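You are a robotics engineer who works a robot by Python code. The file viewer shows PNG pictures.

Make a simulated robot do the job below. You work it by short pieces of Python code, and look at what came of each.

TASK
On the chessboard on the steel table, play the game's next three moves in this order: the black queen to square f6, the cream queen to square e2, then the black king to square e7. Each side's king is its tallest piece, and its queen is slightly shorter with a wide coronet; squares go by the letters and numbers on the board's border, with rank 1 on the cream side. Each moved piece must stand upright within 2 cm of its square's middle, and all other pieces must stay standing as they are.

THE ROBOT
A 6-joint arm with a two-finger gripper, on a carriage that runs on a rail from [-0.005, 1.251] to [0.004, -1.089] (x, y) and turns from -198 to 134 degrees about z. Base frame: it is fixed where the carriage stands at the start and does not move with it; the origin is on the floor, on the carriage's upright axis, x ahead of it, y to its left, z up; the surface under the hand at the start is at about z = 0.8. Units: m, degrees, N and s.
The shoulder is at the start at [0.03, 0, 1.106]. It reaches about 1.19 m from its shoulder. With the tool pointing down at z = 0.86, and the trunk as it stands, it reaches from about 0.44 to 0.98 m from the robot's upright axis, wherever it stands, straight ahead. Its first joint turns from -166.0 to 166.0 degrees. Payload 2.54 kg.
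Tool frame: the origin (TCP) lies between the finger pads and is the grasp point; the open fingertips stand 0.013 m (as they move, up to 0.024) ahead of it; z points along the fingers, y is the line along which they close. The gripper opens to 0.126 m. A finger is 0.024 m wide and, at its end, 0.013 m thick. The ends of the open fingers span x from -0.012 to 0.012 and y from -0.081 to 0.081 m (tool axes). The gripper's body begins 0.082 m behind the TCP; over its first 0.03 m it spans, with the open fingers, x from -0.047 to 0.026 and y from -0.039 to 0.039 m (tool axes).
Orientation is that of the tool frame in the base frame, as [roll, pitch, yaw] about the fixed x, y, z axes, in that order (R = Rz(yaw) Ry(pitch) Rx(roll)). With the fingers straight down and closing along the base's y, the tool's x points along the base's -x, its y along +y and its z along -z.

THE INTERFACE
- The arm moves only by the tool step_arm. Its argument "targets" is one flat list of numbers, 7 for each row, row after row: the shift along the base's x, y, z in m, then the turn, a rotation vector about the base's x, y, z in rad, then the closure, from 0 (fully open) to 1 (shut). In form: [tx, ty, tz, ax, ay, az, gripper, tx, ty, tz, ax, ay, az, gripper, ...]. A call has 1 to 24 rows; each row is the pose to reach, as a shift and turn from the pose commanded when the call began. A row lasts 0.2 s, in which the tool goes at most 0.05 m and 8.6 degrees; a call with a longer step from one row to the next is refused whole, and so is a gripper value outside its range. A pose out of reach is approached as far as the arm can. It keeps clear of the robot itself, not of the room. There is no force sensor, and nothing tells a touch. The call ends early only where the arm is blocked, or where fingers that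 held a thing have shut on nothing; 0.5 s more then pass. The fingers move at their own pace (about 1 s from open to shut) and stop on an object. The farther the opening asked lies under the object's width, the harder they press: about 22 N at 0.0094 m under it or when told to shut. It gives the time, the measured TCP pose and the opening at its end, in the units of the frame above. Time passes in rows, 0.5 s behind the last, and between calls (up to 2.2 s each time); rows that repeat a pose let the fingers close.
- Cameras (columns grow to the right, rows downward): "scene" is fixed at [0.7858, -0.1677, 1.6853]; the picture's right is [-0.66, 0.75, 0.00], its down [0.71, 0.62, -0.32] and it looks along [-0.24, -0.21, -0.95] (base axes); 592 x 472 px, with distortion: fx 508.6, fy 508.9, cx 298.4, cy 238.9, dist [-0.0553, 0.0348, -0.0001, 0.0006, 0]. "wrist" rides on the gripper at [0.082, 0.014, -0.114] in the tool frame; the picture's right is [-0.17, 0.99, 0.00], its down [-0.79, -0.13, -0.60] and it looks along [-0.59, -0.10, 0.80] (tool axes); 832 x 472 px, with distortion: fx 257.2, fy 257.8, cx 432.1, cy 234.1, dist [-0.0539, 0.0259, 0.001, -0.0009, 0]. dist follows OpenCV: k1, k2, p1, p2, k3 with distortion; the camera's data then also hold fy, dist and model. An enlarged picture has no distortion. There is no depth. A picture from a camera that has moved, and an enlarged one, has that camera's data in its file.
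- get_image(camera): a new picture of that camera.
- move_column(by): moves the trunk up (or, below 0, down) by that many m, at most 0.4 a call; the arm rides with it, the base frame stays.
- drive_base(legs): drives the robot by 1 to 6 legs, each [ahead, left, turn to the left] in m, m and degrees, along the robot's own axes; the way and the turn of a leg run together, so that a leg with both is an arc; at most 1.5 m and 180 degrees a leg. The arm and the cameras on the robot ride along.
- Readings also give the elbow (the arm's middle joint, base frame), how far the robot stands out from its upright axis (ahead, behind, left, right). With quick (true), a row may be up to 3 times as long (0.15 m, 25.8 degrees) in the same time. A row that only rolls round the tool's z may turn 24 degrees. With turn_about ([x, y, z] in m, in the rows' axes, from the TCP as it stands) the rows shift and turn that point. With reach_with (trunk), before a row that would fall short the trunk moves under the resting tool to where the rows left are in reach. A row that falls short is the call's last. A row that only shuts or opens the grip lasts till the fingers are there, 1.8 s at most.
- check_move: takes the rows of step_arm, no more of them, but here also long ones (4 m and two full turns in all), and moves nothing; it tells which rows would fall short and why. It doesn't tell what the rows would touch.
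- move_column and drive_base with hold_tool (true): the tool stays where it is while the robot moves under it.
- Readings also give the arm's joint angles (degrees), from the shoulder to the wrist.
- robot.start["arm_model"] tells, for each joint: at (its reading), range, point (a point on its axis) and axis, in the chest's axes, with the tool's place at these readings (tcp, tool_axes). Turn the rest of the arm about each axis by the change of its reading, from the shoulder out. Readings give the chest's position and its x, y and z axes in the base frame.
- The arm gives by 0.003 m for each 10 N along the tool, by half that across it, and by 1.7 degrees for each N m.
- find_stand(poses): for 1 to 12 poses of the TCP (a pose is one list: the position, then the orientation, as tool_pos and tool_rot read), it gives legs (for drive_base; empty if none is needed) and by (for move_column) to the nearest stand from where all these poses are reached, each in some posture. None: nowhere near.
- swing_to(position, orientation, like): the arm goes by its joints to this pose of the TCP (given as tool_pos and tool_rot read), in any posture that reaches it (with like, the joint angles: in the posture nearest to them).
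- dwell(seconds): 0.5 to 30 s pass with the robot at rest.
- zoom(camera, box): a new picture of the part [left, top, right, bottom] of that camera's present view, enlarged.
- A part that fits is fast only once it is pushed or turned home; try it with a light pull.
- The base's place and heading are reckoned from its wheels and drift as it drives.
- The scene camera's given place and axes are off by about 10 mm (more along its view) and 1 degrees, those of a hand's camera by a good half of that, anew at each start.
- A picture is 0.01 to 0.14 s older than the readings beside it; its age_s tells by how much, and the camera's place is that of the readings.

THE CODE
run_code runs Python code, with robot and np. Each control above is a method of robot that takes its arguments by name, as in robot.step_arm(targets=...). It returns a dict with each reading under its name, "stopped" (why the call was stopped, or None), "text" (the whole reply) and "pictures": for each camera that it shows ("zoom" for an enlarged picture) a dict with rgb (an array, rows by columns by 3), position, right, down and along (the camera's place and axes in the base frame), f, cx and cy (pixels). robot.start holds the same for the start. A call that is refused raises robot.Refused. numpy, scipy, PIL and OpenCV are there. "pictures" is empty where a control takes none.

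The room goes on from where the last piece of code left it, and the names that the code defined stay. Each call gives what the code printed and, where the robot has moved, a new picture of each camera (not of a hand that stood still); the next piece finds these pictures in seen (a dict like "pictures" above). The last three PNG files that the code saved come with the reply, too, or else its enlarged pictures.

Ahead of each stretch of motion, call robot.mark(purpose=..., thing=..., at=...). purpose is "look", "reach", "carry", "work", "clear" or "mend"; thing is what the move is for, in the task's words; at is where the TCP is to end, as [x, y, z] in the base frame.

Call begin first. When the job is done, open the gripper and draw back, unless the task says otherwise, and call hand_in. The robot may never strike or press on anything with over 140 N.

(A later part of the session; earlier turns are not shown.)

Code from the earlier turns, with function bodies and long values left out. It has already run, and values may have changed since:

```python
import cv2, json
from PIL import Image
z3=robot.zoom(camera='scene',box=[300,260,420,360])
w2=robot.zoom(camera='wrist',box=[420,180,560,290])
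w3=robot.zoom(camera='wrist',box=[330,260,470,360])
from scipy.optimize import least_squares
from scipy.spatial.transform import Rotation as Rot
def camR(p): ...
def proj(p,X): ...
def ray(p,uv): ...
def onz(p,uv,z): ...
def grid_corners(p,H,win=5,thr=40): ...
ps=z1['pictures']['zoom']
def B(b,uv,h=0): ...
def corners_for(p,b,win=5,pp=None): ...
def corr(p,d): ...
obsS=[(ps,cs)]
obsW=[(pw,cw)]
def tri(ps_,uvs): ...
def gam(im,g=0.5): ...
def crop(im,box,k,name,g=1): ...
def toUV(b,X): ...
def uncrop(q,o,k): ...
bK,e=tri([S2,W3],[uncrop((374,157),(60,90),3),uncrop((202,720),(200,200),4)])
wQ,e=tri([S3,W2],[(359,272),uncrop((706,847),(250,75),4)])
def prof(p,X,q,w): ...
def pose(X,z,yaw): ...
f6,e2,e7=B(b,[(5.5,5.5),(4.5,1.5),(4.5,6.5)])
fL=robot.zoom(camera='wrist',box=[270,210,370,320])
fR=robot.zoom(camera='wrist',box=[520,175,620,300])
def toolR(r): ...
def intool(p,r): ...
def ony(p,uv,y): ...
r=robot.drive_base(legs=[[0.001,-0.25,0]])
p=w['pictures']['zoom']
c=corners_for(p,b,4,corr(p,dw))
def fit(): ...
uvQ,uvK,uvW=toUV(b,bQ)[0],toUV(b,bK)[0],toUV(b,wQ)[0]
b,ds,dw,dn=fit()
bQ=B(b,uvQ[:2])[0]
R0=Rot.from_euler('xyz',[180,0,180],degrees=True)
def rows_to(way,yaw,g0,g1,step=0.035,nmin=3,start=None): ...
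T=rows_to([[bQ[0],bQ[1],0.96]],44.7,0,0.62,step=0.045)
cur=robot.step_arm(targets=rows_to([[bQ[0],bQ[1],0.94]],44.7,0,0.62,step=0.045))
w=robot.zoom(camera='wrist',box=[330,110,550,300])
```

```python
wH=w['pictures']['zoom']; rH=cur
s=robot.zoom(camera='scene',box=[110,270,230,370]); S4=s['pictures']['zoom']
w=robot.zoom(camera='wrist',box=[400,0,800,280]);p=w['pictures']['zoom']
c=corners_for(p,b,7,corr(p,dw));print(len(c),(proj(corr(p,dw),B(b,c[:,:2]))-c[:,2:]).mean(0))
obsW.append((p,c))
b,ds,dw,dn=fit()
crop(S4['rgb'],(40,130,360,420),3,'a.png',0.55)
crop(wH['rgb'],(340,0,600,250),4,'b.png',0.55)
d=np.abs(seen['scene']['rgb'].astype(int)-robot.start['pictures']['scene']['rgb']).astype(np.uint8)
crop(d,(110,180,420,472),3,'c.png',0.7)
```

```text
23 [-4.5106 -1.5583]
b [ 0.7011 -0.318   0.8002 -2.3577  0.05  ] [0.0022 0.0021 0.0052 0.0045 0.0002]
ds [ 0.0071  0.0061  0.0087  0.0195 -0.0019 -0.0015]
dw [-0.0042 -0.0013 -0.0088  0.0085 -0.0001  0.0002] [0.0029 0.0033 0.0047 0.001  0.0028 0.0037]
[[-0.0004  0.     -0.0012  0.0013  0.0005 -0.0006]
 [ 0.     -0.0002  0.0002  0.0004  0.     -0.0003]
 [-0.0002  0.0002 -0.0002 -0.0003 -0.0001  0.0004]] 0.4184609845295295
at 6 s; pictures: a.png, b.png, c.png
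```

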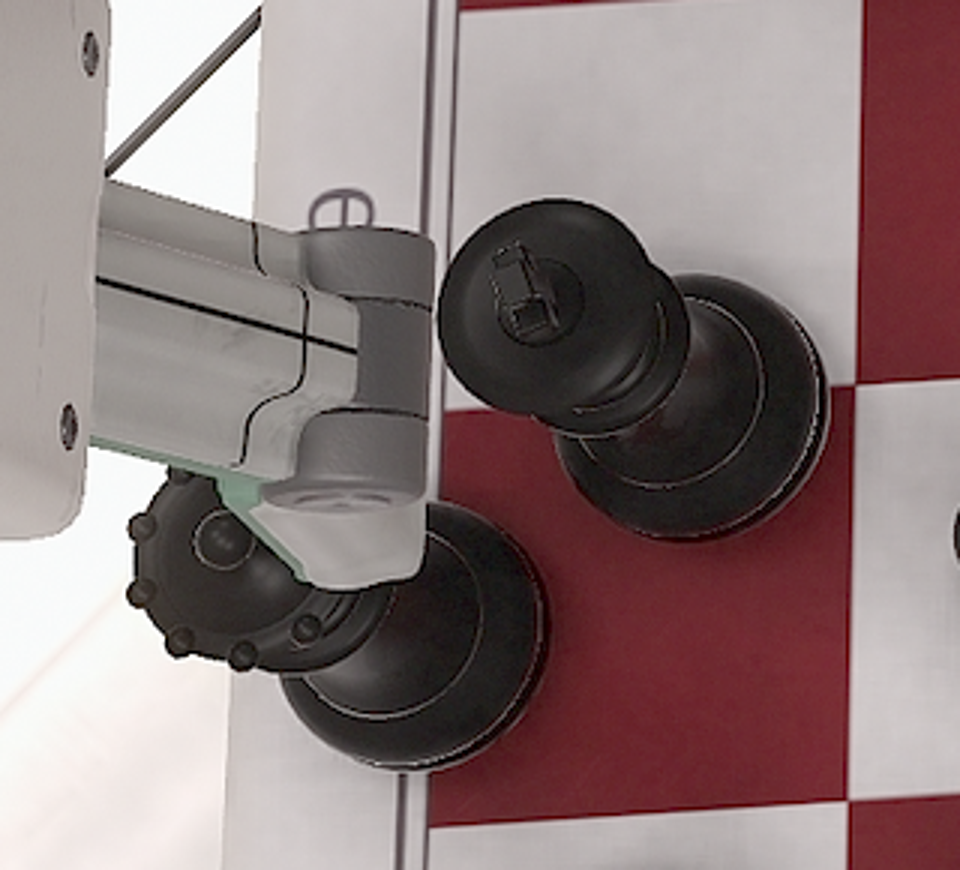

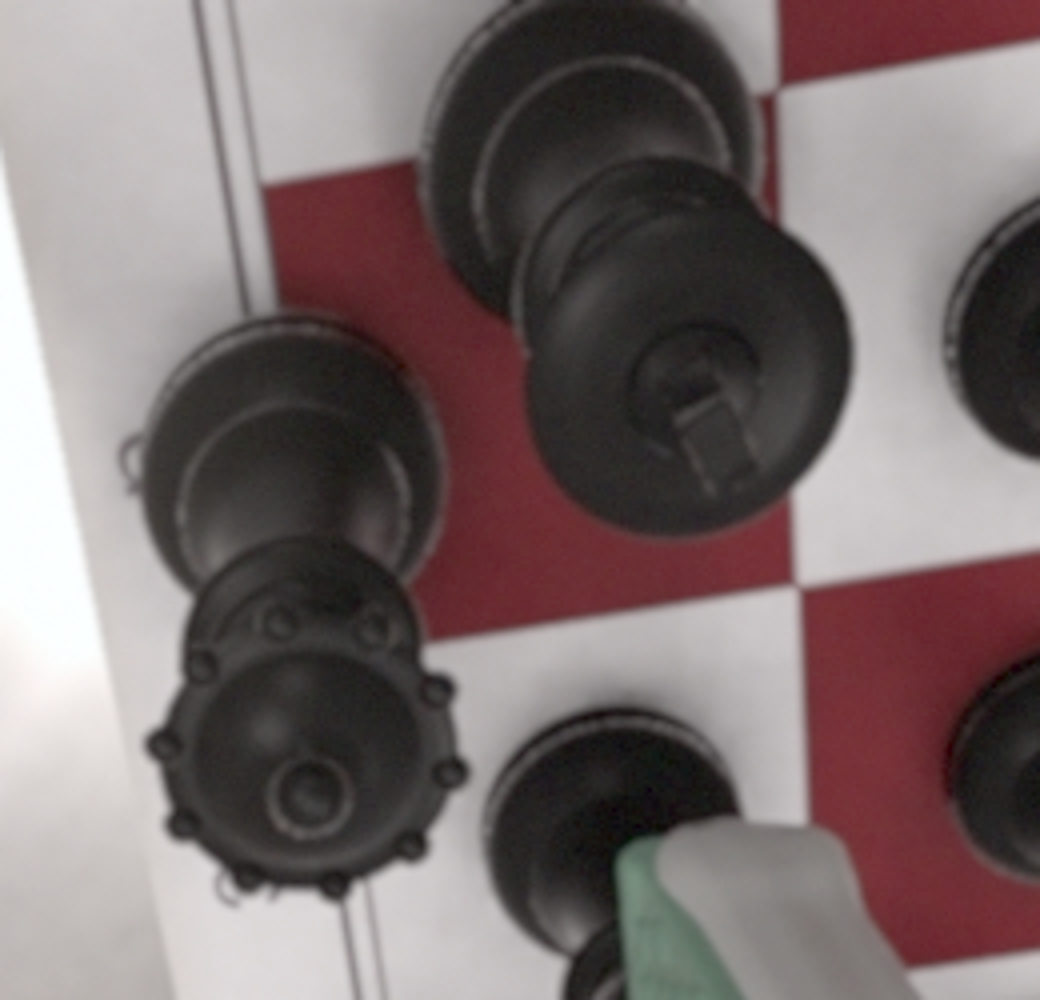

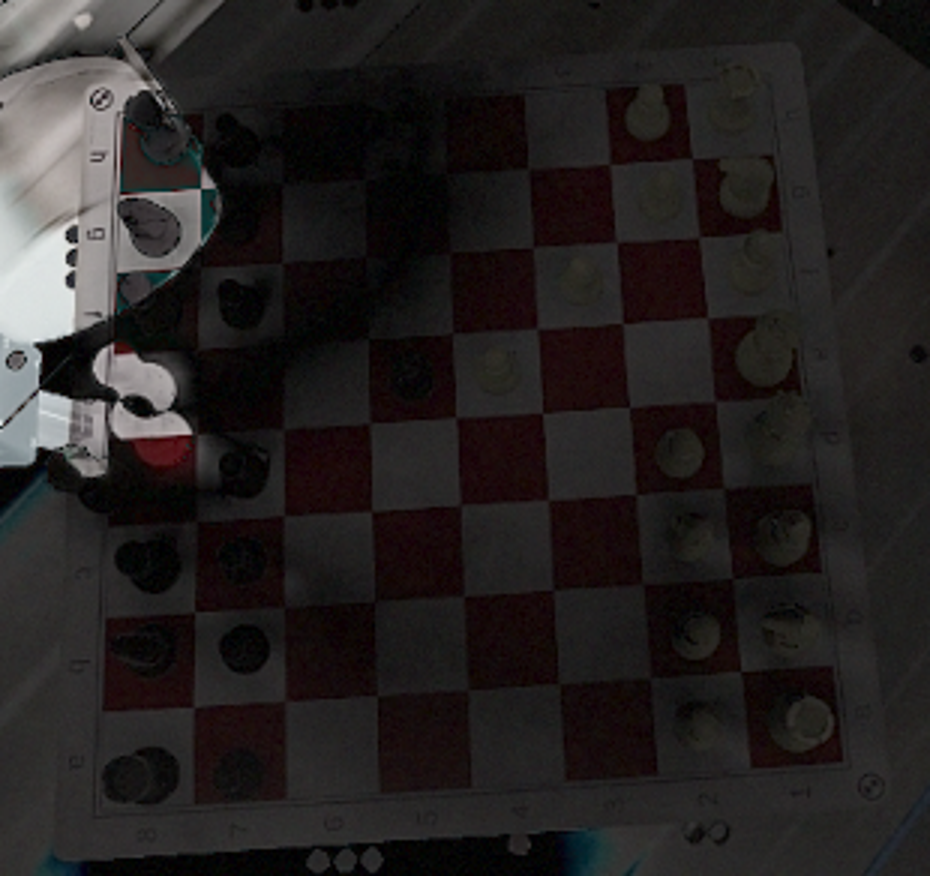

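```python
WH=corr(wH,dw+dn[-1]);S4c=corr(S4,ds);W3=corr(w3['pictures']['zoom'],dw+dn[0]);W2=corr(w2['pictures']['zoom'],dw+dn[0]);S3=corr(z3['pictures']['zoom'],ds)
bQ,e=tri([S4c,WH,W3],[uncrop((224,538),(40,130),3),uncrop((311,798),(340,0),4),uncrop((521,897),(200,200),4)]);print(bQ,e,toUV(b,bQ))
bK,e=tri([S4c,WH],[uncrop((515,282),(40,130),3),uncrop((718,442),(340,0),4)]);print(bK,e,toUV(b,bK))
wQ,e=tri([S3,W2],[(359,272),uncrop((706,847),(250,75),4)]);print(wQ,e,toUV(b,wQ))
print('cor',prof(WH,bQ,uncrop((307,755),(340,0),4),322/4),'Kcr',prof(WH,bK,uncrop((690,372),(340,0),4),325/4))
T_=intool(WH,rH);print(T_['position'])
print(ony(T_,[(313,241),(333,312),(254,368),(286,443)],-0.0232));print(ony(T_,[(496,212),(499,286),(562,321),(564,409)],0.0232))
PS=corr(ps,ds)
# other pieces: top point in the first enlarged scene picture, its height, head radius, top height
others={'c8B':((119,305),.064,.011,.068),'f8B':((119,155),.064,.011,.068),'d7':((173,252),.04,.008,.048),'c7':((172,301),.04,.008,.048),'f7':((171,157),.04,.008,.048),'g7':((170,110),.04,.008,.048),'e5':((267,197),.04,.008,.048),
'e1K':((466,175),.083,.012,.084),'c1B':((475,286),.064,.011,.068),'f1B':((458,130),.064,.011,.068),'d2':((415,239),.04,.008,.048),'c2':((421,286),.04,.008,.048),'f3':((360,144),.04,.008,.048)}
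O={k:(onz(PS,[v[0]],b[2]+v[1])[0],v[2],v[3]) for k,v in others.items()}
for k in O: print(k,O[k][0],toUV(b,O[k][0])[0,:2])
def clear(X,yaw,obs,op=0.046):
    a=np.radians(yaw);out={}
    for k,(P,rad,h) in obs.items():
        d=P[:2]-X[:2];xx=abs(d@[np.cos(a),np.sin(a)]);yy=abs(d@[-np.sin(a),np.cos(a)])
        out[k]=round(1000*(np.hypot(max(0,xx-0.014),max(0,yy-op/2-0.019))-rad))
    return sorted(out.items(),key=lambda t:t[1])[:3]
for y in range(-20,51,10): print(y,clear(bQ,y,{**O,'bK':(bK,.012,.084)}),'| f6',clear(B(b,[5.5,5.5])[0],y,O))
```

```text
[ 0.863  -0.441   0.8772] [array([0.0278, 0.1891]), array([ 0.0205, -0.2484]), array([-0.0283,  0.1175])] [[3.4434 8.0263 0.0769]]
[ 0.8219 -0.4357  0.8831] [array([-0.364 ,  0.2583]), array([ 0.3834, -0.3725])] [[3.9495 7.3719 0.0829]]
[ 0.59   -0.1735  0.8773] [array([-0.3115, -0.1831]), array([ 0.3095, -0.0743])] [[3.5322 0.3862 0.0771]]
cor (np.float64(0.0692), np.float64(0.0264)) Kcr (np.float64(0.0677), np.float64(0.0245))
[ 0.0892  0.0103 -0.121 ]
[[ 0.015  -0.0232  0.0162]
 [-0.0072 -0.0232  0.016 ]
 [ 0.0271 -0.0232 -0.0451]
 [ 0.0085 -0.0232 -0.0444]]
[[ 0.0104  0.0232  0.0255]
 [-0.0204  0.0232  0.0364]
 [ 0.0372  0.0232 -0.0561]
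 [ 0.0214  0.0232 -0.0564]]
c8B [ 0.8747 -0.3794  0.8642] [2.4072 7.3204]
f8B [ 0.7716 -0.489   0.8642] [5.4145 7.4159]
d7 [ 0.8053 -0.3829  0.8402] [3.4411 6.3899]
c7 [ 0.84   -0.349   0.8402] [2.471  6.4004]
f7 [ 0.7365 -0.4558  0.8402] [5.4427 6.4514]
g7 [ 0.7004 -0.4941  0.8402] [6.4941 6.4839]
e5 [ 0.701  -0.3501  0.8402] [4.4544 4.4535]
e1K [ 0.5587 -0.207   0.8832] [4.4484 0.4173]
c1B [ 0.6342 -0.1324  0.8642] [2.3273 0.4279]
f1B [ 0.5212 -0.2442  0.8642] [5.5039 0.4163]
d2 [ 0.6332 -0.2068  0.8402] [3.3906 1.4669]
c2 [ 0.6654 -0.1722  0.8402] [2.4469 1.4316]
f3 [ 0.5942 -0.3151  0.8402] [5.4724 2.4505]
-20 [('c8B', 9), ('bK', 14), ('c7', 45)] | f6 [('g7', 18), ('f7', 22), ('e5', 22)]
-10 [('c8B', 10), ('bK', 15), ('c7', 43)] | f6 [('f7', 19), ('g7', 19), ('e5', 23)]
0 [('c8B', 9), ('bK', 15), ('d7', 39)] | f6 [('f7', 14), ('g7', 20), ('e5', 24)]
10 [('c8B', 8), ('bK', 13), ('d7', 33)] | f6 [('f7', 8), ('g7', 19), ('e5', 23)]
20 [('c8B', 11), ('bK', 11), ('d7', 30)] | f6 [('f7', 1), ('g7', 18), ('e5', 22)]
30 [('bK', 7), ('c8B', 17), ('d7', 30)] | f6 [('f7', -5), ('g7', 20), ('e5', 24)]
40 [('bK', 2), ('c8B', 24), ('d7', 32)] | f6 [('f7', -3), ('g7', 25), ('e5', 29)]
50 [('bK', -4), ('c8B', 30), ('d7', 32)] | f6 [('f7', -2), ('g7', 32), ('e5', 35)]
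at 6 s; pictures: none, as the robot has not moved
```

```python
def onx(p,uv,xs):
    d=ray(p,uv); return p['position']+d*((np.array(xs)-p['position'][0])/d[:,0])[:,None]
xs=[.0105,-.0105,.0115,-.0115]
for d_ in (np.zeros(6),dw):
    T_=intool(corr(wH,d_),rH);print(T_['position'])
    print(onx(T_,[(313,241),(333,312),(254,368),(286,443)],xs));print(onx(T_,[(496,212),(499,286),(562,321),(564,409)],xs))
    L=intool(corr(fL['pictures']['zoom'],d_),robot.start);Rr=intool(corr(fR['pictures']['zoom'],d_),robot.start)
    print(onx(L,[(443,63),(503,180),(424,290),(502,405)],xs));print(onx(Rr,[(356,60),(339,185),(388,263),(360,393)],xs))
crop(wH['rgb'],(140,190,700,474),2.5,'a.png',0.8)
```

```text
[ 0.0823  0.0135 -0.1144]
[[ 0.0105 -0.0185  0.0157]
 [-0.0105 -0.0185  0.0152]
 [ 0.0115 -0.0244 -0.0293]
 [-0.0115 -0.0252 -0.0268]]
[[ 0.0105  0.025   0.0165]
 [-0.0105  0.0242  0.0166]
 [ 0.0115  0.0309 -0.0275]
 [-0.0115  0.0312 -0.0264]]
[[ 0.0105 -0.0615  0.0069]
 [-0.0105 -0.0614  0.0069]
 [ 0.0115 -0.0472 -0.0379]
 [-0.0115 -0.0494 -0.034 ]]
[[ 0.0105  0.0666  0.0081]
 [-0.0105  0.0662  0.0072]
 [ 0.0115  0.0533 -0.0359]
 [-0.0115  0.0541 -0.0332]]
[ 0.0892  0.0104 -0.1207]
[[ 0.0105 -0.0251  0.0248]
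 [-0.0105 -0.0242  0.0211]
 [ 0.0115 -0.0314 -0.0257]
 [-0.0115 -0.0313 -0.025 ]]
[[ 0.0105  0.0234  0.0256]
 [-0.0105  0.0222  0.0225]
 [ 0.0115  0.0298 -0.0237]
 [-0.0115  0.0297 -0.0247]]
[[ 0.0105 -0.0728  0.0149]
 [-0.0105 -0.0708  0.0119]
 [ 0.0115 -0.0566 -0.0353]
 [-0.0115 -0.0575 -0.0328]]
[[ 0.0105  0.0697  0.016 ]
 [-0.0105  0.0678  0.0121]
 [ 0.0115  0.0546 -0.0333]
 [-0.0115  0.0545 -0.0321]]
at 6 s; pictures: a.png
```

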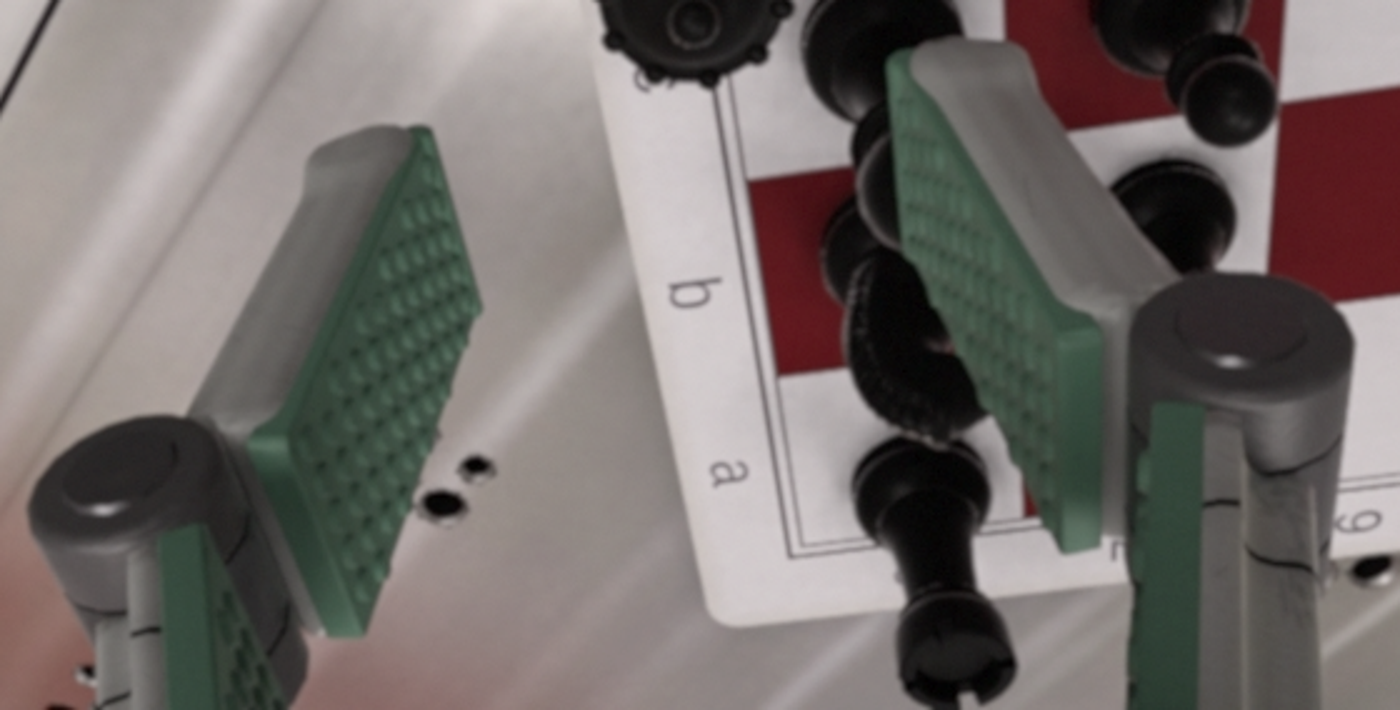

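```python
def fit():
    n=len(obsW)
    def res(x):
        b=x[:5];ds=x[5:11];dw=x[11:17];w_,y1,z1_,y2,z2_=x[17:22];dn=x[22:].reshape(n,6);o=[]
        for p,c in obsS: o.append(((proj(corr(p,ds),B(b,c[:,:2]))-c[:,2:])/0.3).ravel())
        for i,(p,c) in enumerate(obsW):
            o.append(((proj(corr(p,dw+dn[i]),B(b,c[:,:2]))-c[:,2:])/0.3).ravel())
            o+=[dn[i,:3]/(0.003 if i==0 else 0.001),dn[i,3:]/(0.003 if i==0 else 0.0012)]
        o+= [ds[:3]/[0.007,0.007,0.012],ds[3:]/0.012,dw[:3]/[0.004,0.004,0.007],dw[3:]/0.007]
        L=intool(corr(fL['pictures']['zoom'],dw),robot.start);Rr=intool(corr(fR['pictures']['zoom'],dw),robot.start);T_=intool(corr(wH,dw),rH)
        for p,y,z,q in[(L,-y1,z1_,[(443,63),(503,180)]),(Rr,y1,z1_,[(356,60),(339,185)]),(T_,-y2,z2_,[(313,241),(333,313)]),(T_,y2,z2_,[(495,211),(499,286)])]:
            o.append(((proj(p,[[w_,y,z],[-w_,y,z]])-q)/5).ravel())
        o.append(np.array([w_-.0105,y1-.068,z1_-.0125])/0.001)
        return np.concatenate(o)
    r=least_squares(res,np.r_[b,ds,dw,.0105,.068,.0125,.023,.022,np.zeros(6*n)],x_scale=0.01)
    sd=np.sqrt(np.diag(np.linalg.inv(r.jac.T@r.jac)))
    print('b',r.x[:5],sd[:5]);print('dw',r.x[11:17],sd[11:17]);print('fing',r.x[17:22],r.fun.std())
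    return r.x[:5],r.x[5:11],r.x[11:17],r.x[22:].reshape(n,6)
uvQ,uvK,uvW=toUV(b,bQ)[0],toUV(b,bK)[0],toUV(b,wQ)[0];uvO={k:toUV(b,v[0])[0] for k,v in O.items()}
b,ds,dw,dn=fit();print(dn)
def upd():
    global bQ,bK,wQ,O,f6,e2,e7
    bQ,bK,wQ=B(b,[uvQ[:2],uvK[:2],uvW[:2]]);O={k:(B(b,uvO[k][:2])[0],)+O[k][1:] for k in O}
    f6,e2,e7=B(b,[(5.5,5.5),(4.5,1.5),(4.5,6.5)])
upd();print(bQ,bK,wQ,f6,e2,e7)
for y in range(-10,36,5): print(y,clear(bQ,y,{**O,'bK':(bK,.012,.084)},0.038),'| f6',clear(f6,y,O,0.038))
```

```text
b [ 0.702  -0.3167  0.7989 -2.3568  0.0499] [0.0012 0.0009 0.0022 0.0028 0.0001]
dw [-0.0028 -0.0011 -0.0057  0.0085  0.0005 -0.0004] [0.0005 0.0007 0.0022 0.001  0.0019 0.0023]
fing [0.0113 0.0683 0.0124 0.0231 0.0222] 0.41586411204807466
[[-0.0007 -0.0002 -0.0012  0.0014  0.0004 -0.0007]
 [ 0.0003 -0.0004  0.0003  0.0004  0.0001 -0.0003]
 [-0.0005  0.0002 -0.0005 -0.0003 -0.0002  0.0003]]
[ 0.8636 -0.4391  0.7989] [ 0.8227 -0.4339  0.7989] [ 0.5912 -0.1727  0.7989] [ 0.702  -0.4225  0.7989] [ 0.5963 -0.2461  0.7989] [ 0.7725 -0.4225  0.7989]
-10 [('c8B', 14), ('bK', 15), ('d7', 46)] | f6 [('f7', 18), ('g7', 23), ('e5', 27)]
-5 [('c8B', 13), ('bK', 15), ('d7', 43)] | f6 [('f7', 16), ('g7', 24), ('e5', 28)]
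0 [('c8B', 12), ('bK', 15), ('d7', 40)] | f6 [('f7', 14), ('g7', 24), ('e5', 28)]
5 [('c8B', 11), ('bK', 14), ('d7', 38)] | f6 [('f7', 11), ('g7', 23), ('e5', 28)]
10 [('c8B', 11), ('bK', 13), ('d7', 36)] | f6 [('f7', 8), ('g7', 23), ('e5', 27)]
15 [('c8B', 12), ('bK', 12), ('d7', 34)] | f6 [('f7', 4), ('g7', 22), ('e5', 26)]
20 [('bK', 11), ('c8B', 13), ('d7', 33)] | f6 [('f7', 1), ('g7', 21), ('e5', 25)]
25 [('bK', 9), ('c8B', 15), ('d7', 33)] | f6 [('f7', -1), ('g7', 22), ('e5', 26)]
30 [('bK', 7), ('c8B', 17), ('d7', 33)] | f6 [('f7', -1), ('g7', 23), ('e5', 27)]
35 [('bK', 5), ('c8B', 20), ('d7', 34)] | f6 [('f7', 0), ('g7', 24), ('e5', 28)]
at 6 s; pictures: none, as the robot has not moved
```

```python
ZG=b[2]+0.080
robot.mark(purpose='reach',thing='black queen',at=[float(bQ[0]),float(bQ[1]),float(ZG)])
cmd=np.array([0.8659,-0.4417,0.94])
print('last aim - reading',cmd-np.array(cur['tool_pos']))
cur=robot.step_arm(targets=rows_to([[bQ[0],bQ[1],0.915]],10,0.62,0.66))
print(cur['text'])
def addview(box,win=7):
    global b,ds,dw,dn
    w=robot.zoom(camera='wrist',box=box);p=w['pictures']['zoom']
    c=corners_for(p,b,win,corr(p,dw));print(len(c),(proj(corr(p,dw),B(b,c[:,:2]))-c[:,2:]).mean(0))
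    obsW.append((p,c));b,ds,dw,dn=fit();print(dn[-1]);upd()
def overlay(items,name='a.png',box=[360,130,520,300],g=0.6,last=True):
    w=robot.zoom(camera='wrist',box=box);p=corr(w['pictures']['zoom'],dw+(dn[-1] if last else 0));im=cv2.resize(gam(p['rgb'],g),None,fx=2,fy=2,interpolation=cv2.INTER_CUBIC)
    a=np.linspace(0,2*np.pi,24,endpoint=False)
    for X,h,rad in items:
        for q in proj(p,np.c_[X[0]+rad*np.cos(a),X[1]+rad*np.sin(a),np.full(24,b[2]+h)]): cv2.circle(im,tuple(np.round(q*2+0.5).astype(int)),2,(0,255,255),-1)
    Image.fromarray(im).save(name);return p
addview([350,0,750,230])
print(bQ)
p=overlay([(bQ,.069,.013),(bQ,.077,0),(bK,.068,.012),(bK,.083,0)])
```

```text
last aim - reading [0.0018 0.001  0.0011]
t: 7.3
tool_pos: [0.8633, -0.4391, 0.9163]
tool_rot: [179.8, -0.1, -170.1]
width: 0.0433
joint angles: [12.9, 59.3, 0.0, 116.4, 0.1, 90.0, -22.8]
elbow: [0.4071, -0.3338, 1.3339]
joints allow a turn about the tool's z of: [190.0, -150.0]
trunk travel left (down, up): [-0.327, 0.163]
robot x, y, heading: [0.0044, -0.2513, 0.1]
stands out: [0.912, 0.238, 1.731, 1.07]
chest position: [0.0008, -0.2498, 1.1067]
chest axes: [[1.0, 0.0014, 0.0], [-0.0014, 1.0, 0.0], [0.0, 0.0, 1.0]]
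12 [ 3.2364 -2.6185]
b [ 0.7022 -0.3168  0.7988 -2.3575  0.0499] [0.0011 0.0007 0.002  0.0024 0.0001]
dw [-0.0029 -0.001  -0.006   0.0089  0.0013 -0.0004] [0.0004 0.0007 0.0021 0.0009 0.0016 0.002 ]
fing [0.0113 0.0684 0.0124 0.0232 0.0222] 0.44370268664807866
[ 0.0001 -0.0001 -0.0002  0.0005  0.002  -0.0013]
[ 0.8638 -0.4395  0.7988]
at 7 s; pictures: scene, wrist, a.png
```

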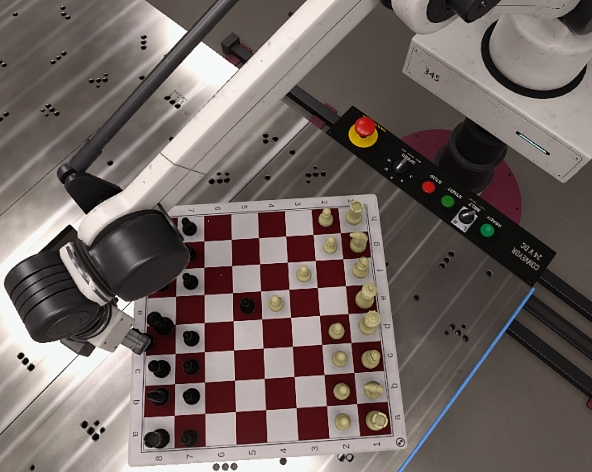

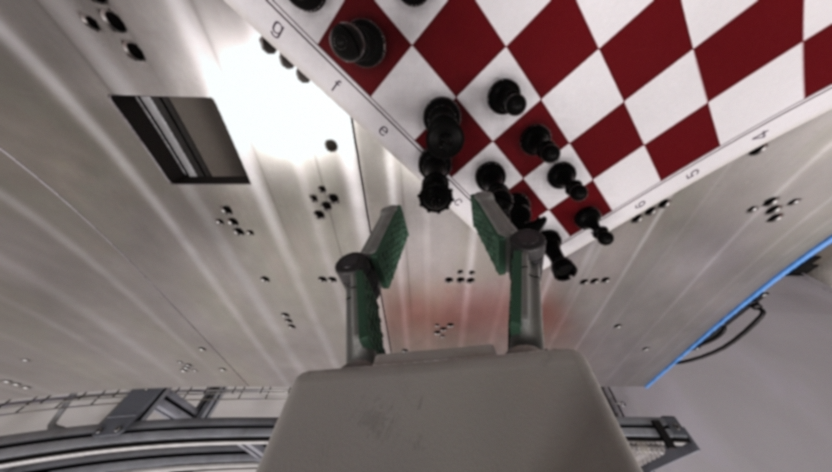

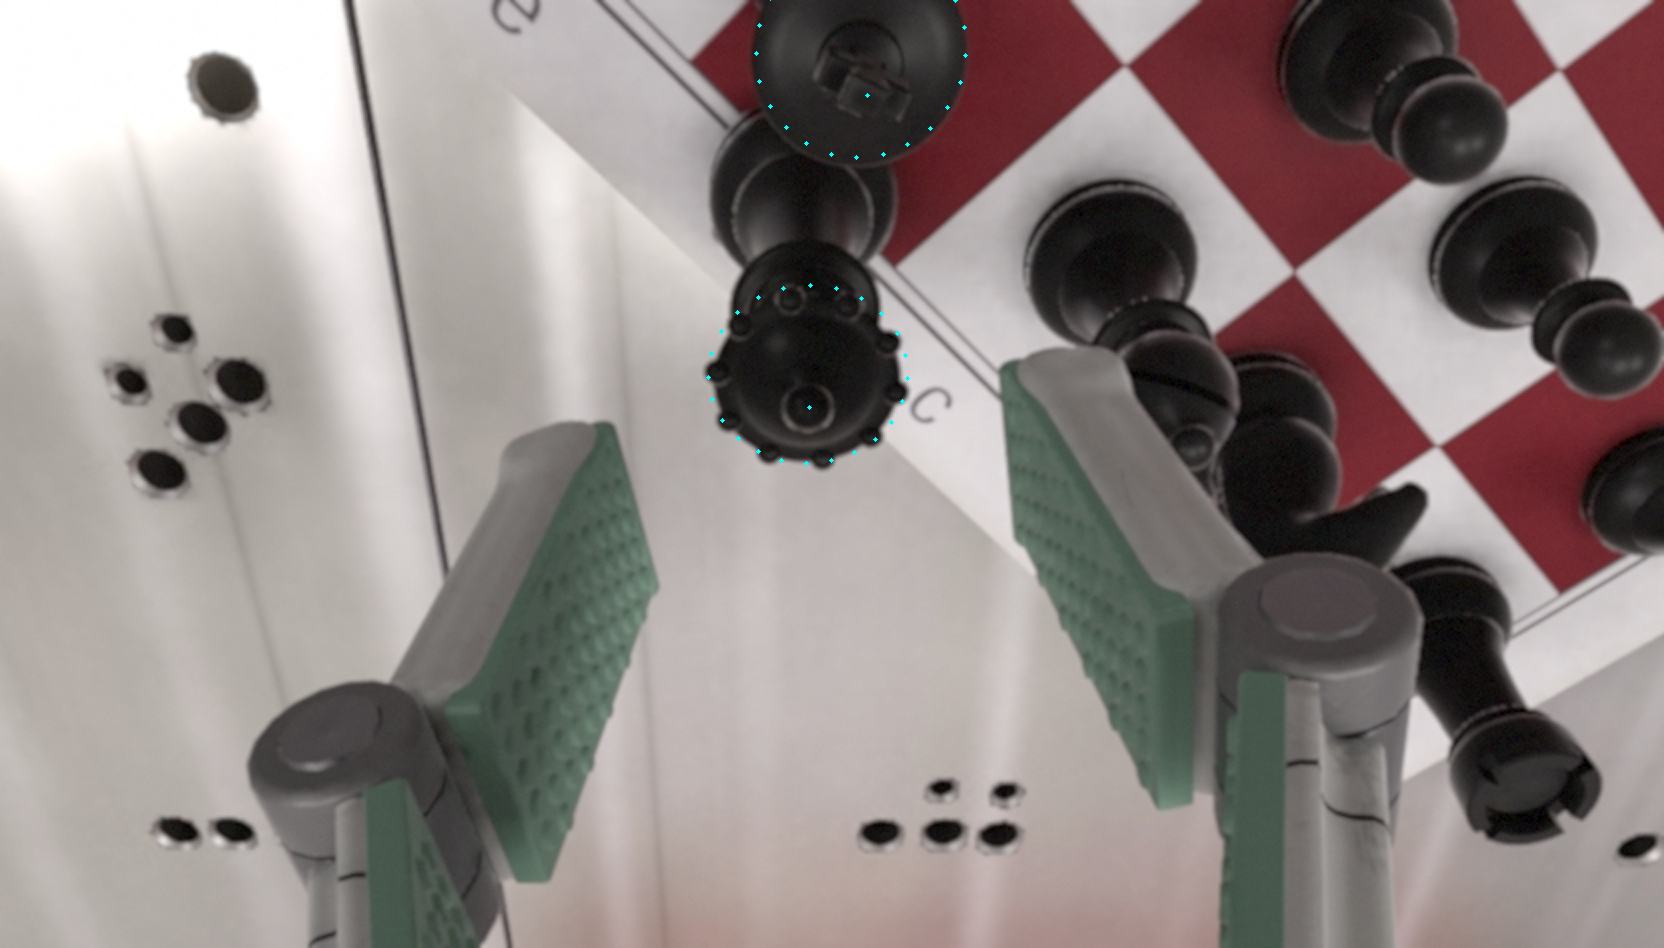

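```python
ZG=b[2]+0.080
T=rows_to([[bQ[0],bQ[1],ZG]],None,0.66,0.66,nmin=4)
T+=T[-7:-1]+[0.70]+T[-7:-1]+[0.88]
cur=robot.step_arm(targets=T);print(cur['text'])
p=overlay([(bQ,.069,.013),(bQ,.077,0),(bQ,.004,.016),(bK,.068,.012),(bK,.083,0)],box=[350,140,530,320])
```

```text
t: 9.5
tool_pos: [0.8651, -0.4401, 0.8777]
tool_rot: [179.8, -0.1, -170.0]
width: 0.0174
joint angles: [12.9, 62.2, 0.0, 119.2, 0.1, 90.0, -22.9]
elbow: [0.4166, -0.3391, 1.3162]
joints allow a turn about the tool's z of: [190.0, -150.0]
trunk travel left (down, up): [-0.327, 0.163]
robot x, y, heading: [0.0044, -0.2513, 0.1]
stands out: [0.913, 0.238, 1.731, 1.07]
chest position: [0.0003, -0.2498, 1.1056]
chest axes: [[1.0, 0.0014, 0.0], [-0.0014, 1.0, 0.0], [0.0, 0.0, 1.0]]
at 10 s; pictures: scene, wrist, a.png
```

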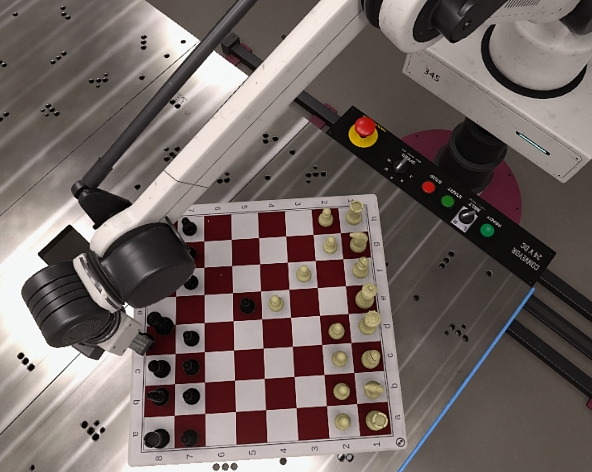

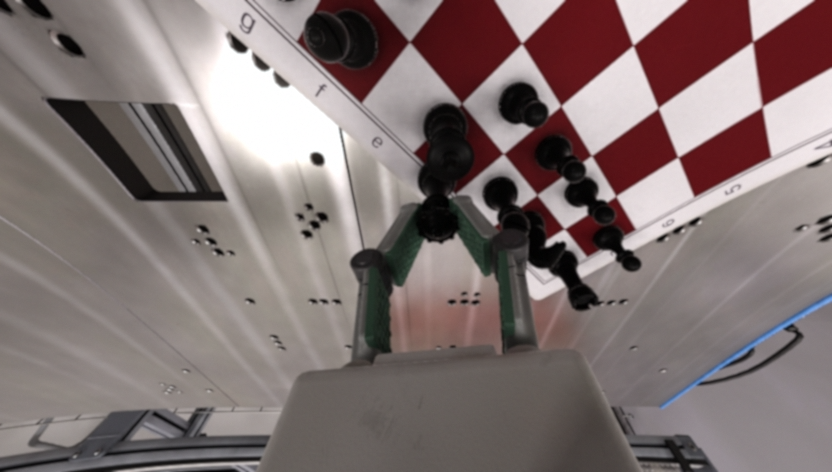

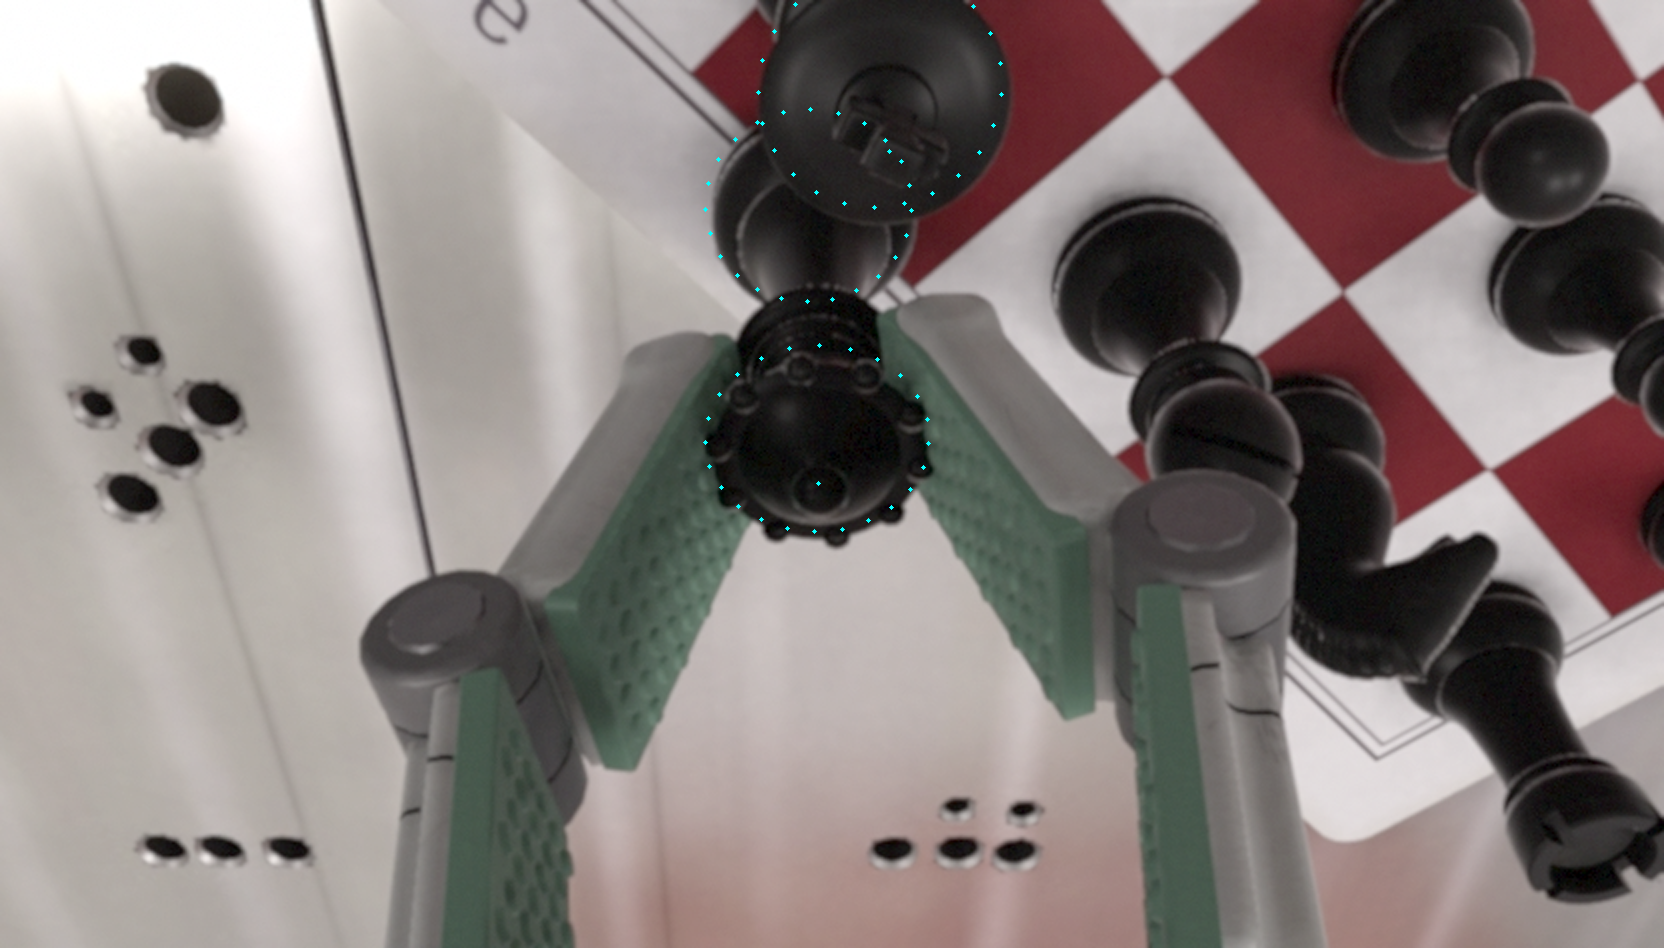

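```python
def arc(p0,p1,ztop,rad=0.035):
    p0=np.array(p0,float);p1=np.array(p1,float);d=p1-p0;d[2]=0;L=np.linalg.norm(d);d/=L
    r=min(rad,L/2);A=np.r_[p0[:2],ztop];C=np.r_[p1[:2],ztop];up=np.array([0,0,1.])
    r0=min(rad,ztop-p0[2]);r1=min(rad,ztop-p1[2]);a=np.linspace(0,np.pi/2,8)
    W=[A+d*r*(1-np.cos(t))-up*r0*(1-np.sin(t)) for t in a]+[C-d*r*(1-np.sin(t))-up*r1*(1-np.cos(t)) for t in a]+[p1]
    return W
grip0=np.array(cur['tool_pos']);off=grip0-bQ;print(off)
tgt=f6+np.r_[off[:2]*0.5,off[2]]
robot.mark(purpose='carry',thing='black queen',at=[float(v) for v in tgt])
T=np.array(rows_to(arc(grip0,tgt+[0,0,0.02],grip0[2]+0.11),None,0.91,0.91,step=0.03))
print(robot.check_move(targets=T.tolist())['text'])
cur=robot.step_arm(targets=T.tolist());print(cur['text'])
addview([350,0,750,230])
tp=np.array(cur['tool_pos']);held=tp-off;h=held[2]-b[2];print(held,f6)
p=overlay([(held,h+.069,.013),(held,h+.077,0),(held,h+.004,.016),(f6,0,.02)],box=[350,120,530,300])
```

```text
[ 0.0013 -0.0006  0.0789]
every row is in reach
t: 13.0
tool_pos: [0.7023, -0.4215, 0.8972]
tool_rot: [179.8, -0.1, -170.0]
width: 0.0174
joint angles: [14.5, 43.3, 0.0, 136.2, 0.1, 90.0, -24.4]
elbow: [0.3275, -0.3258, 1.4333]
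joints allow a turn about the tool's z of: [190.0, -140.0]
trunk travel left (down, up): [-0.327, 0.163]
robot x, y, heading: [0.0043, -0.2513, 0.1]
stands out: [0.75, 0.238, 1.731, 1.07]
chest position: [0.0001, -0.2497, 1.1056]
chest axes: [[1.0, 0.0014, 0.0001], [-0.0014, 1.0, 0.0], [-0.0001, 0.0, 1.0]]
19 [ 1.011  -0.4365]
b [ 0.7021 -0.317   0.7989 -2.3576  0.0499] [0.0011 0.0007 0.002  0.0024 0.0001]
dw [-0.0028 -0.001  -0.0062  0.0089  0.0007 -0.0008] [0.0004 0.0007 0.002  0.0008 0.0016 0.002 ]
fing [0.0113 0.0685 0.0124 0.0232 0.0223] 0.4721098436777562
[ 0.0005 -0.0001 -0.0002 -0.0002 -0.001  -0.0007]
[ 0.701  -0.4209  0.8183] [ 0.702  -0.4228  0.7989]
at 13 s; pictures: scene, wrist, a.png
```

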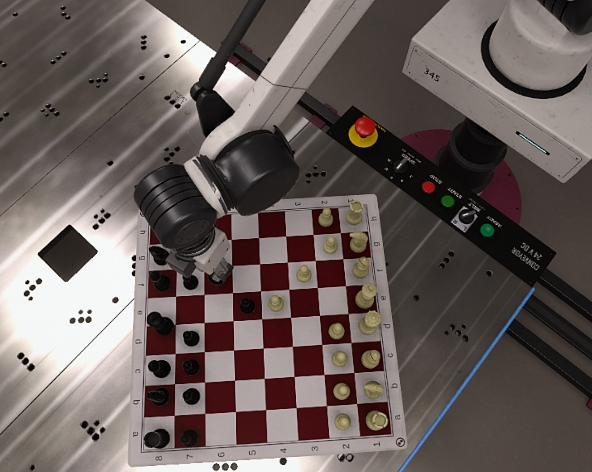

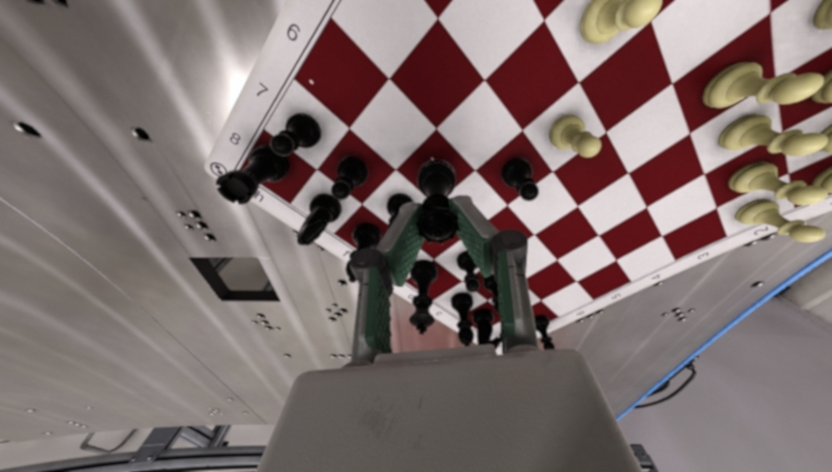

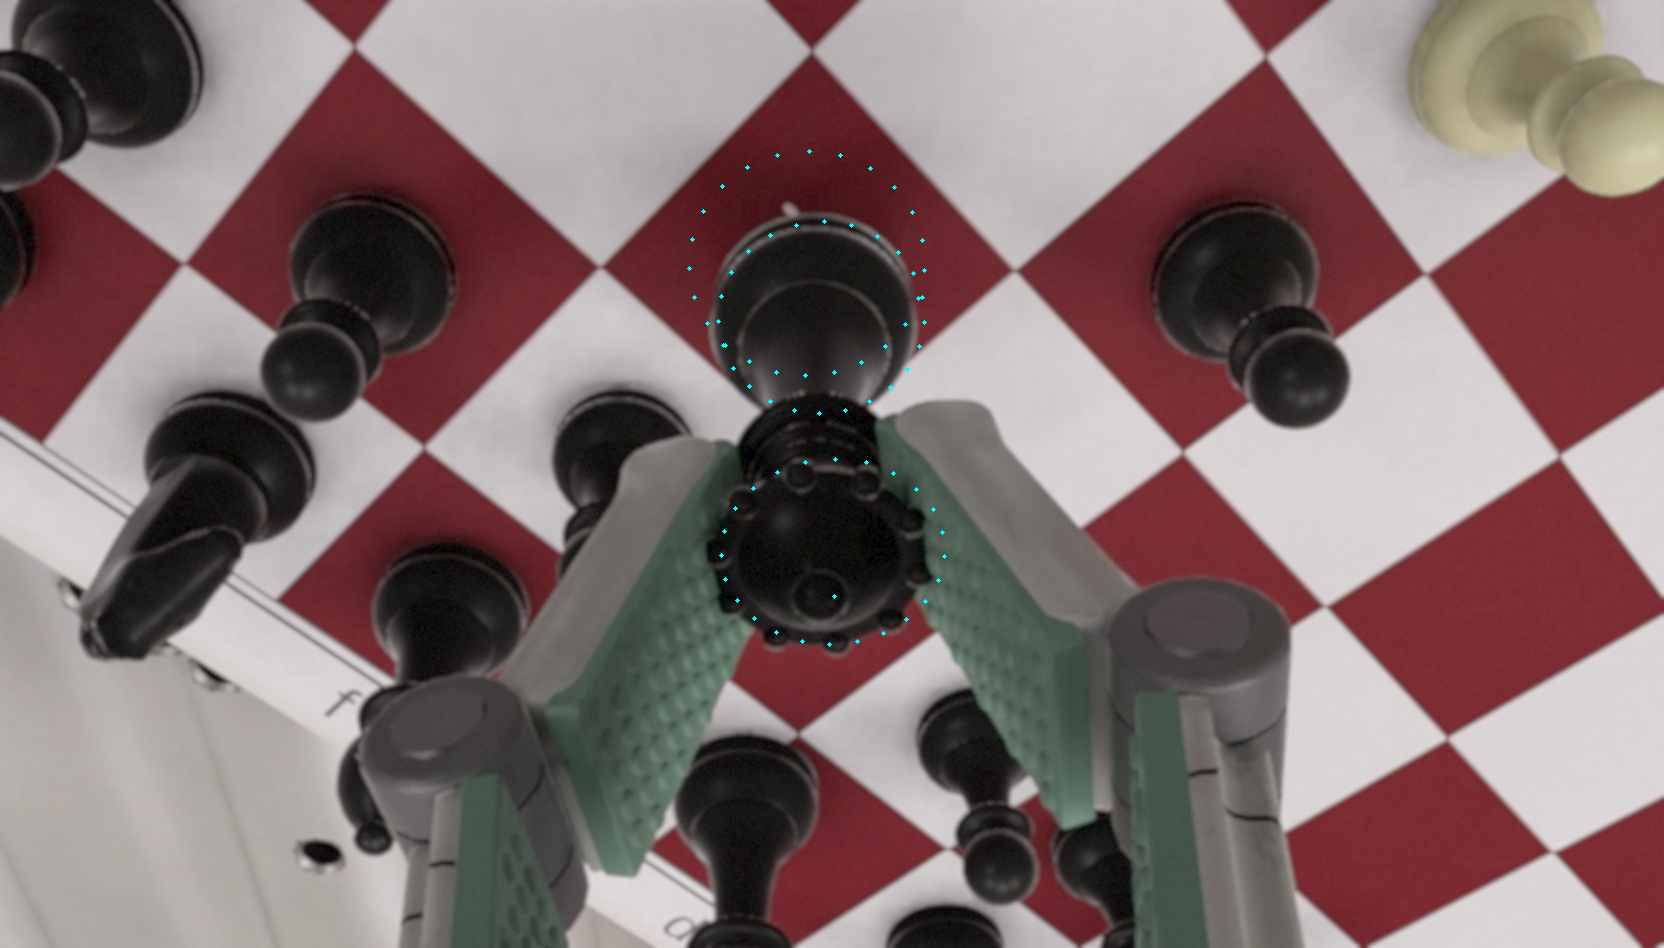

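```python
tp=np.array(cur['tool_pos'])
T=rows_to([[f6[0]+0.0005,f6[1],tp[2]-0.020]],None,0.91,0.91,nmin=3)
T+=T[-7:]
cur=robot.step_arm(targets=T);print(cur['tool_pos'])
robot.mark(purpose='clear',thing='black queen',at=[float(f6[0]),float(f6[1]),0.93])
cur=robot.step_arm(targets=[0,0,0,0,0,0,0.66]);print(cur['text'])
for y in range(-15,50,5): print(y,clear(wQ,y,O,0.043),'| e2',clear(e2,y,O,0.043))
p=overlay([(f6,.069,.013),(f6,.077,0),(f6,.004,.016)],box=[350,120,530,300])
s=robot.zoom(camera='scene',box=[300,260,420,360])['pictures']['zoom']
Image.fromarray(np.hstack([s['rgb'],z3['pictures']['zoom']['rgb']])).save('b.png')
```

```text
[0.7024, -0.4234, 0.8779]
t: 14.9
tool_pos: [0.7026, -0.4234, 0.8778]
tool_rot: [179.8, 0.0, -170.0]
width: 0.0411
joint angles: [14.6, 45.3, 0.0, 138.1, 0.1, 90.0, -24.5]
elbow: [0.3407, -0.331, 1.4216]
joints allow a turn about the tool's z of: [190.0, -140.0]
trunk travel left (down, up): [-0.327, 0.163]
robot x, y, heading: [0.0044, -0.2513, 0.1]
stands out: [0.75, 0.238, 1.731, 1.07]
chest position: [0.0002, -0.2498, 1.1056]
chest axes: [[1.0, 0.0014, 0.0], [-0.0014, 1.0, 0.0], [0.0, 0.0, 1.0]]
-15 [('e1K', -4), ('c1B', 10), ('d2', 28)] | e2 [('d2', 7), ('f3', 17), ('e1K', 19)]
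-10 [('e1K', -1), ('c1B', 12), ('d2', 26)] | e2 [('d2', 9), ('e1K', 17), ('f3', 18)]
-5 [('e1K', 2), ('c1B', 16), ('d2', 24)] | e2 [('d2', 13), ('e1K', 14), ('f3', 19)]
0 [('e1K', 5), ('c1B', 19), ('d2', 21)] | e2 [('e1K', 10), ('d2', 16), ('f3', 19)]
5 [('e1K', 8), ('d2', 18), ('c1B', 22)] | e2 [('e1K', 7), ('d2', 19), ('f3', 19)]
10 [('e1K', 11), ('d2', 15), ('c1B', 25)] | e2 [('e1K', 4), ('f3', 18), ('d2', 22)]
15 [('d2', 11), ('e1K', 13), ('c1B', 28)] | e2 [('e1K', 1), ('f3', 17), ('d2', 25)]
20 [('d2', 8), ('e1K', 15), ('c1B', 30)] | e2 [('e1K', 0), ('f3', 17), ('d2', 28)]
25 [('d2', 6), ('e1K', 16), ('c1B', 32)] | e2 [('e1K', -1), ('f3', 18), ('d2', 29)]
30 [('d2', 4), ('e1K', 18), ('c1B', 34)] | e2 [('e1K', 0), ('f3', 19), ('d2', 31)]
35 [('d2', 4), ('e1K', 19), ('c1B', 35)] | e2 [('e1K', 1), ('f3', 21), ('d2', 32)]
40 [('d2', 5), ('e1K', 19), ('c1B', 35)] | e2 [('e1K', 2), ('f3', 24), ('f1B', 31)]
45 [('d2', 5), ('e1K', 20), ('c2', 34)] | e2 [('e1K', 2), ('f3', 27), ('f1B', 28)]
at 15 s; pictures: scene, wrist, a.png, b.png
```

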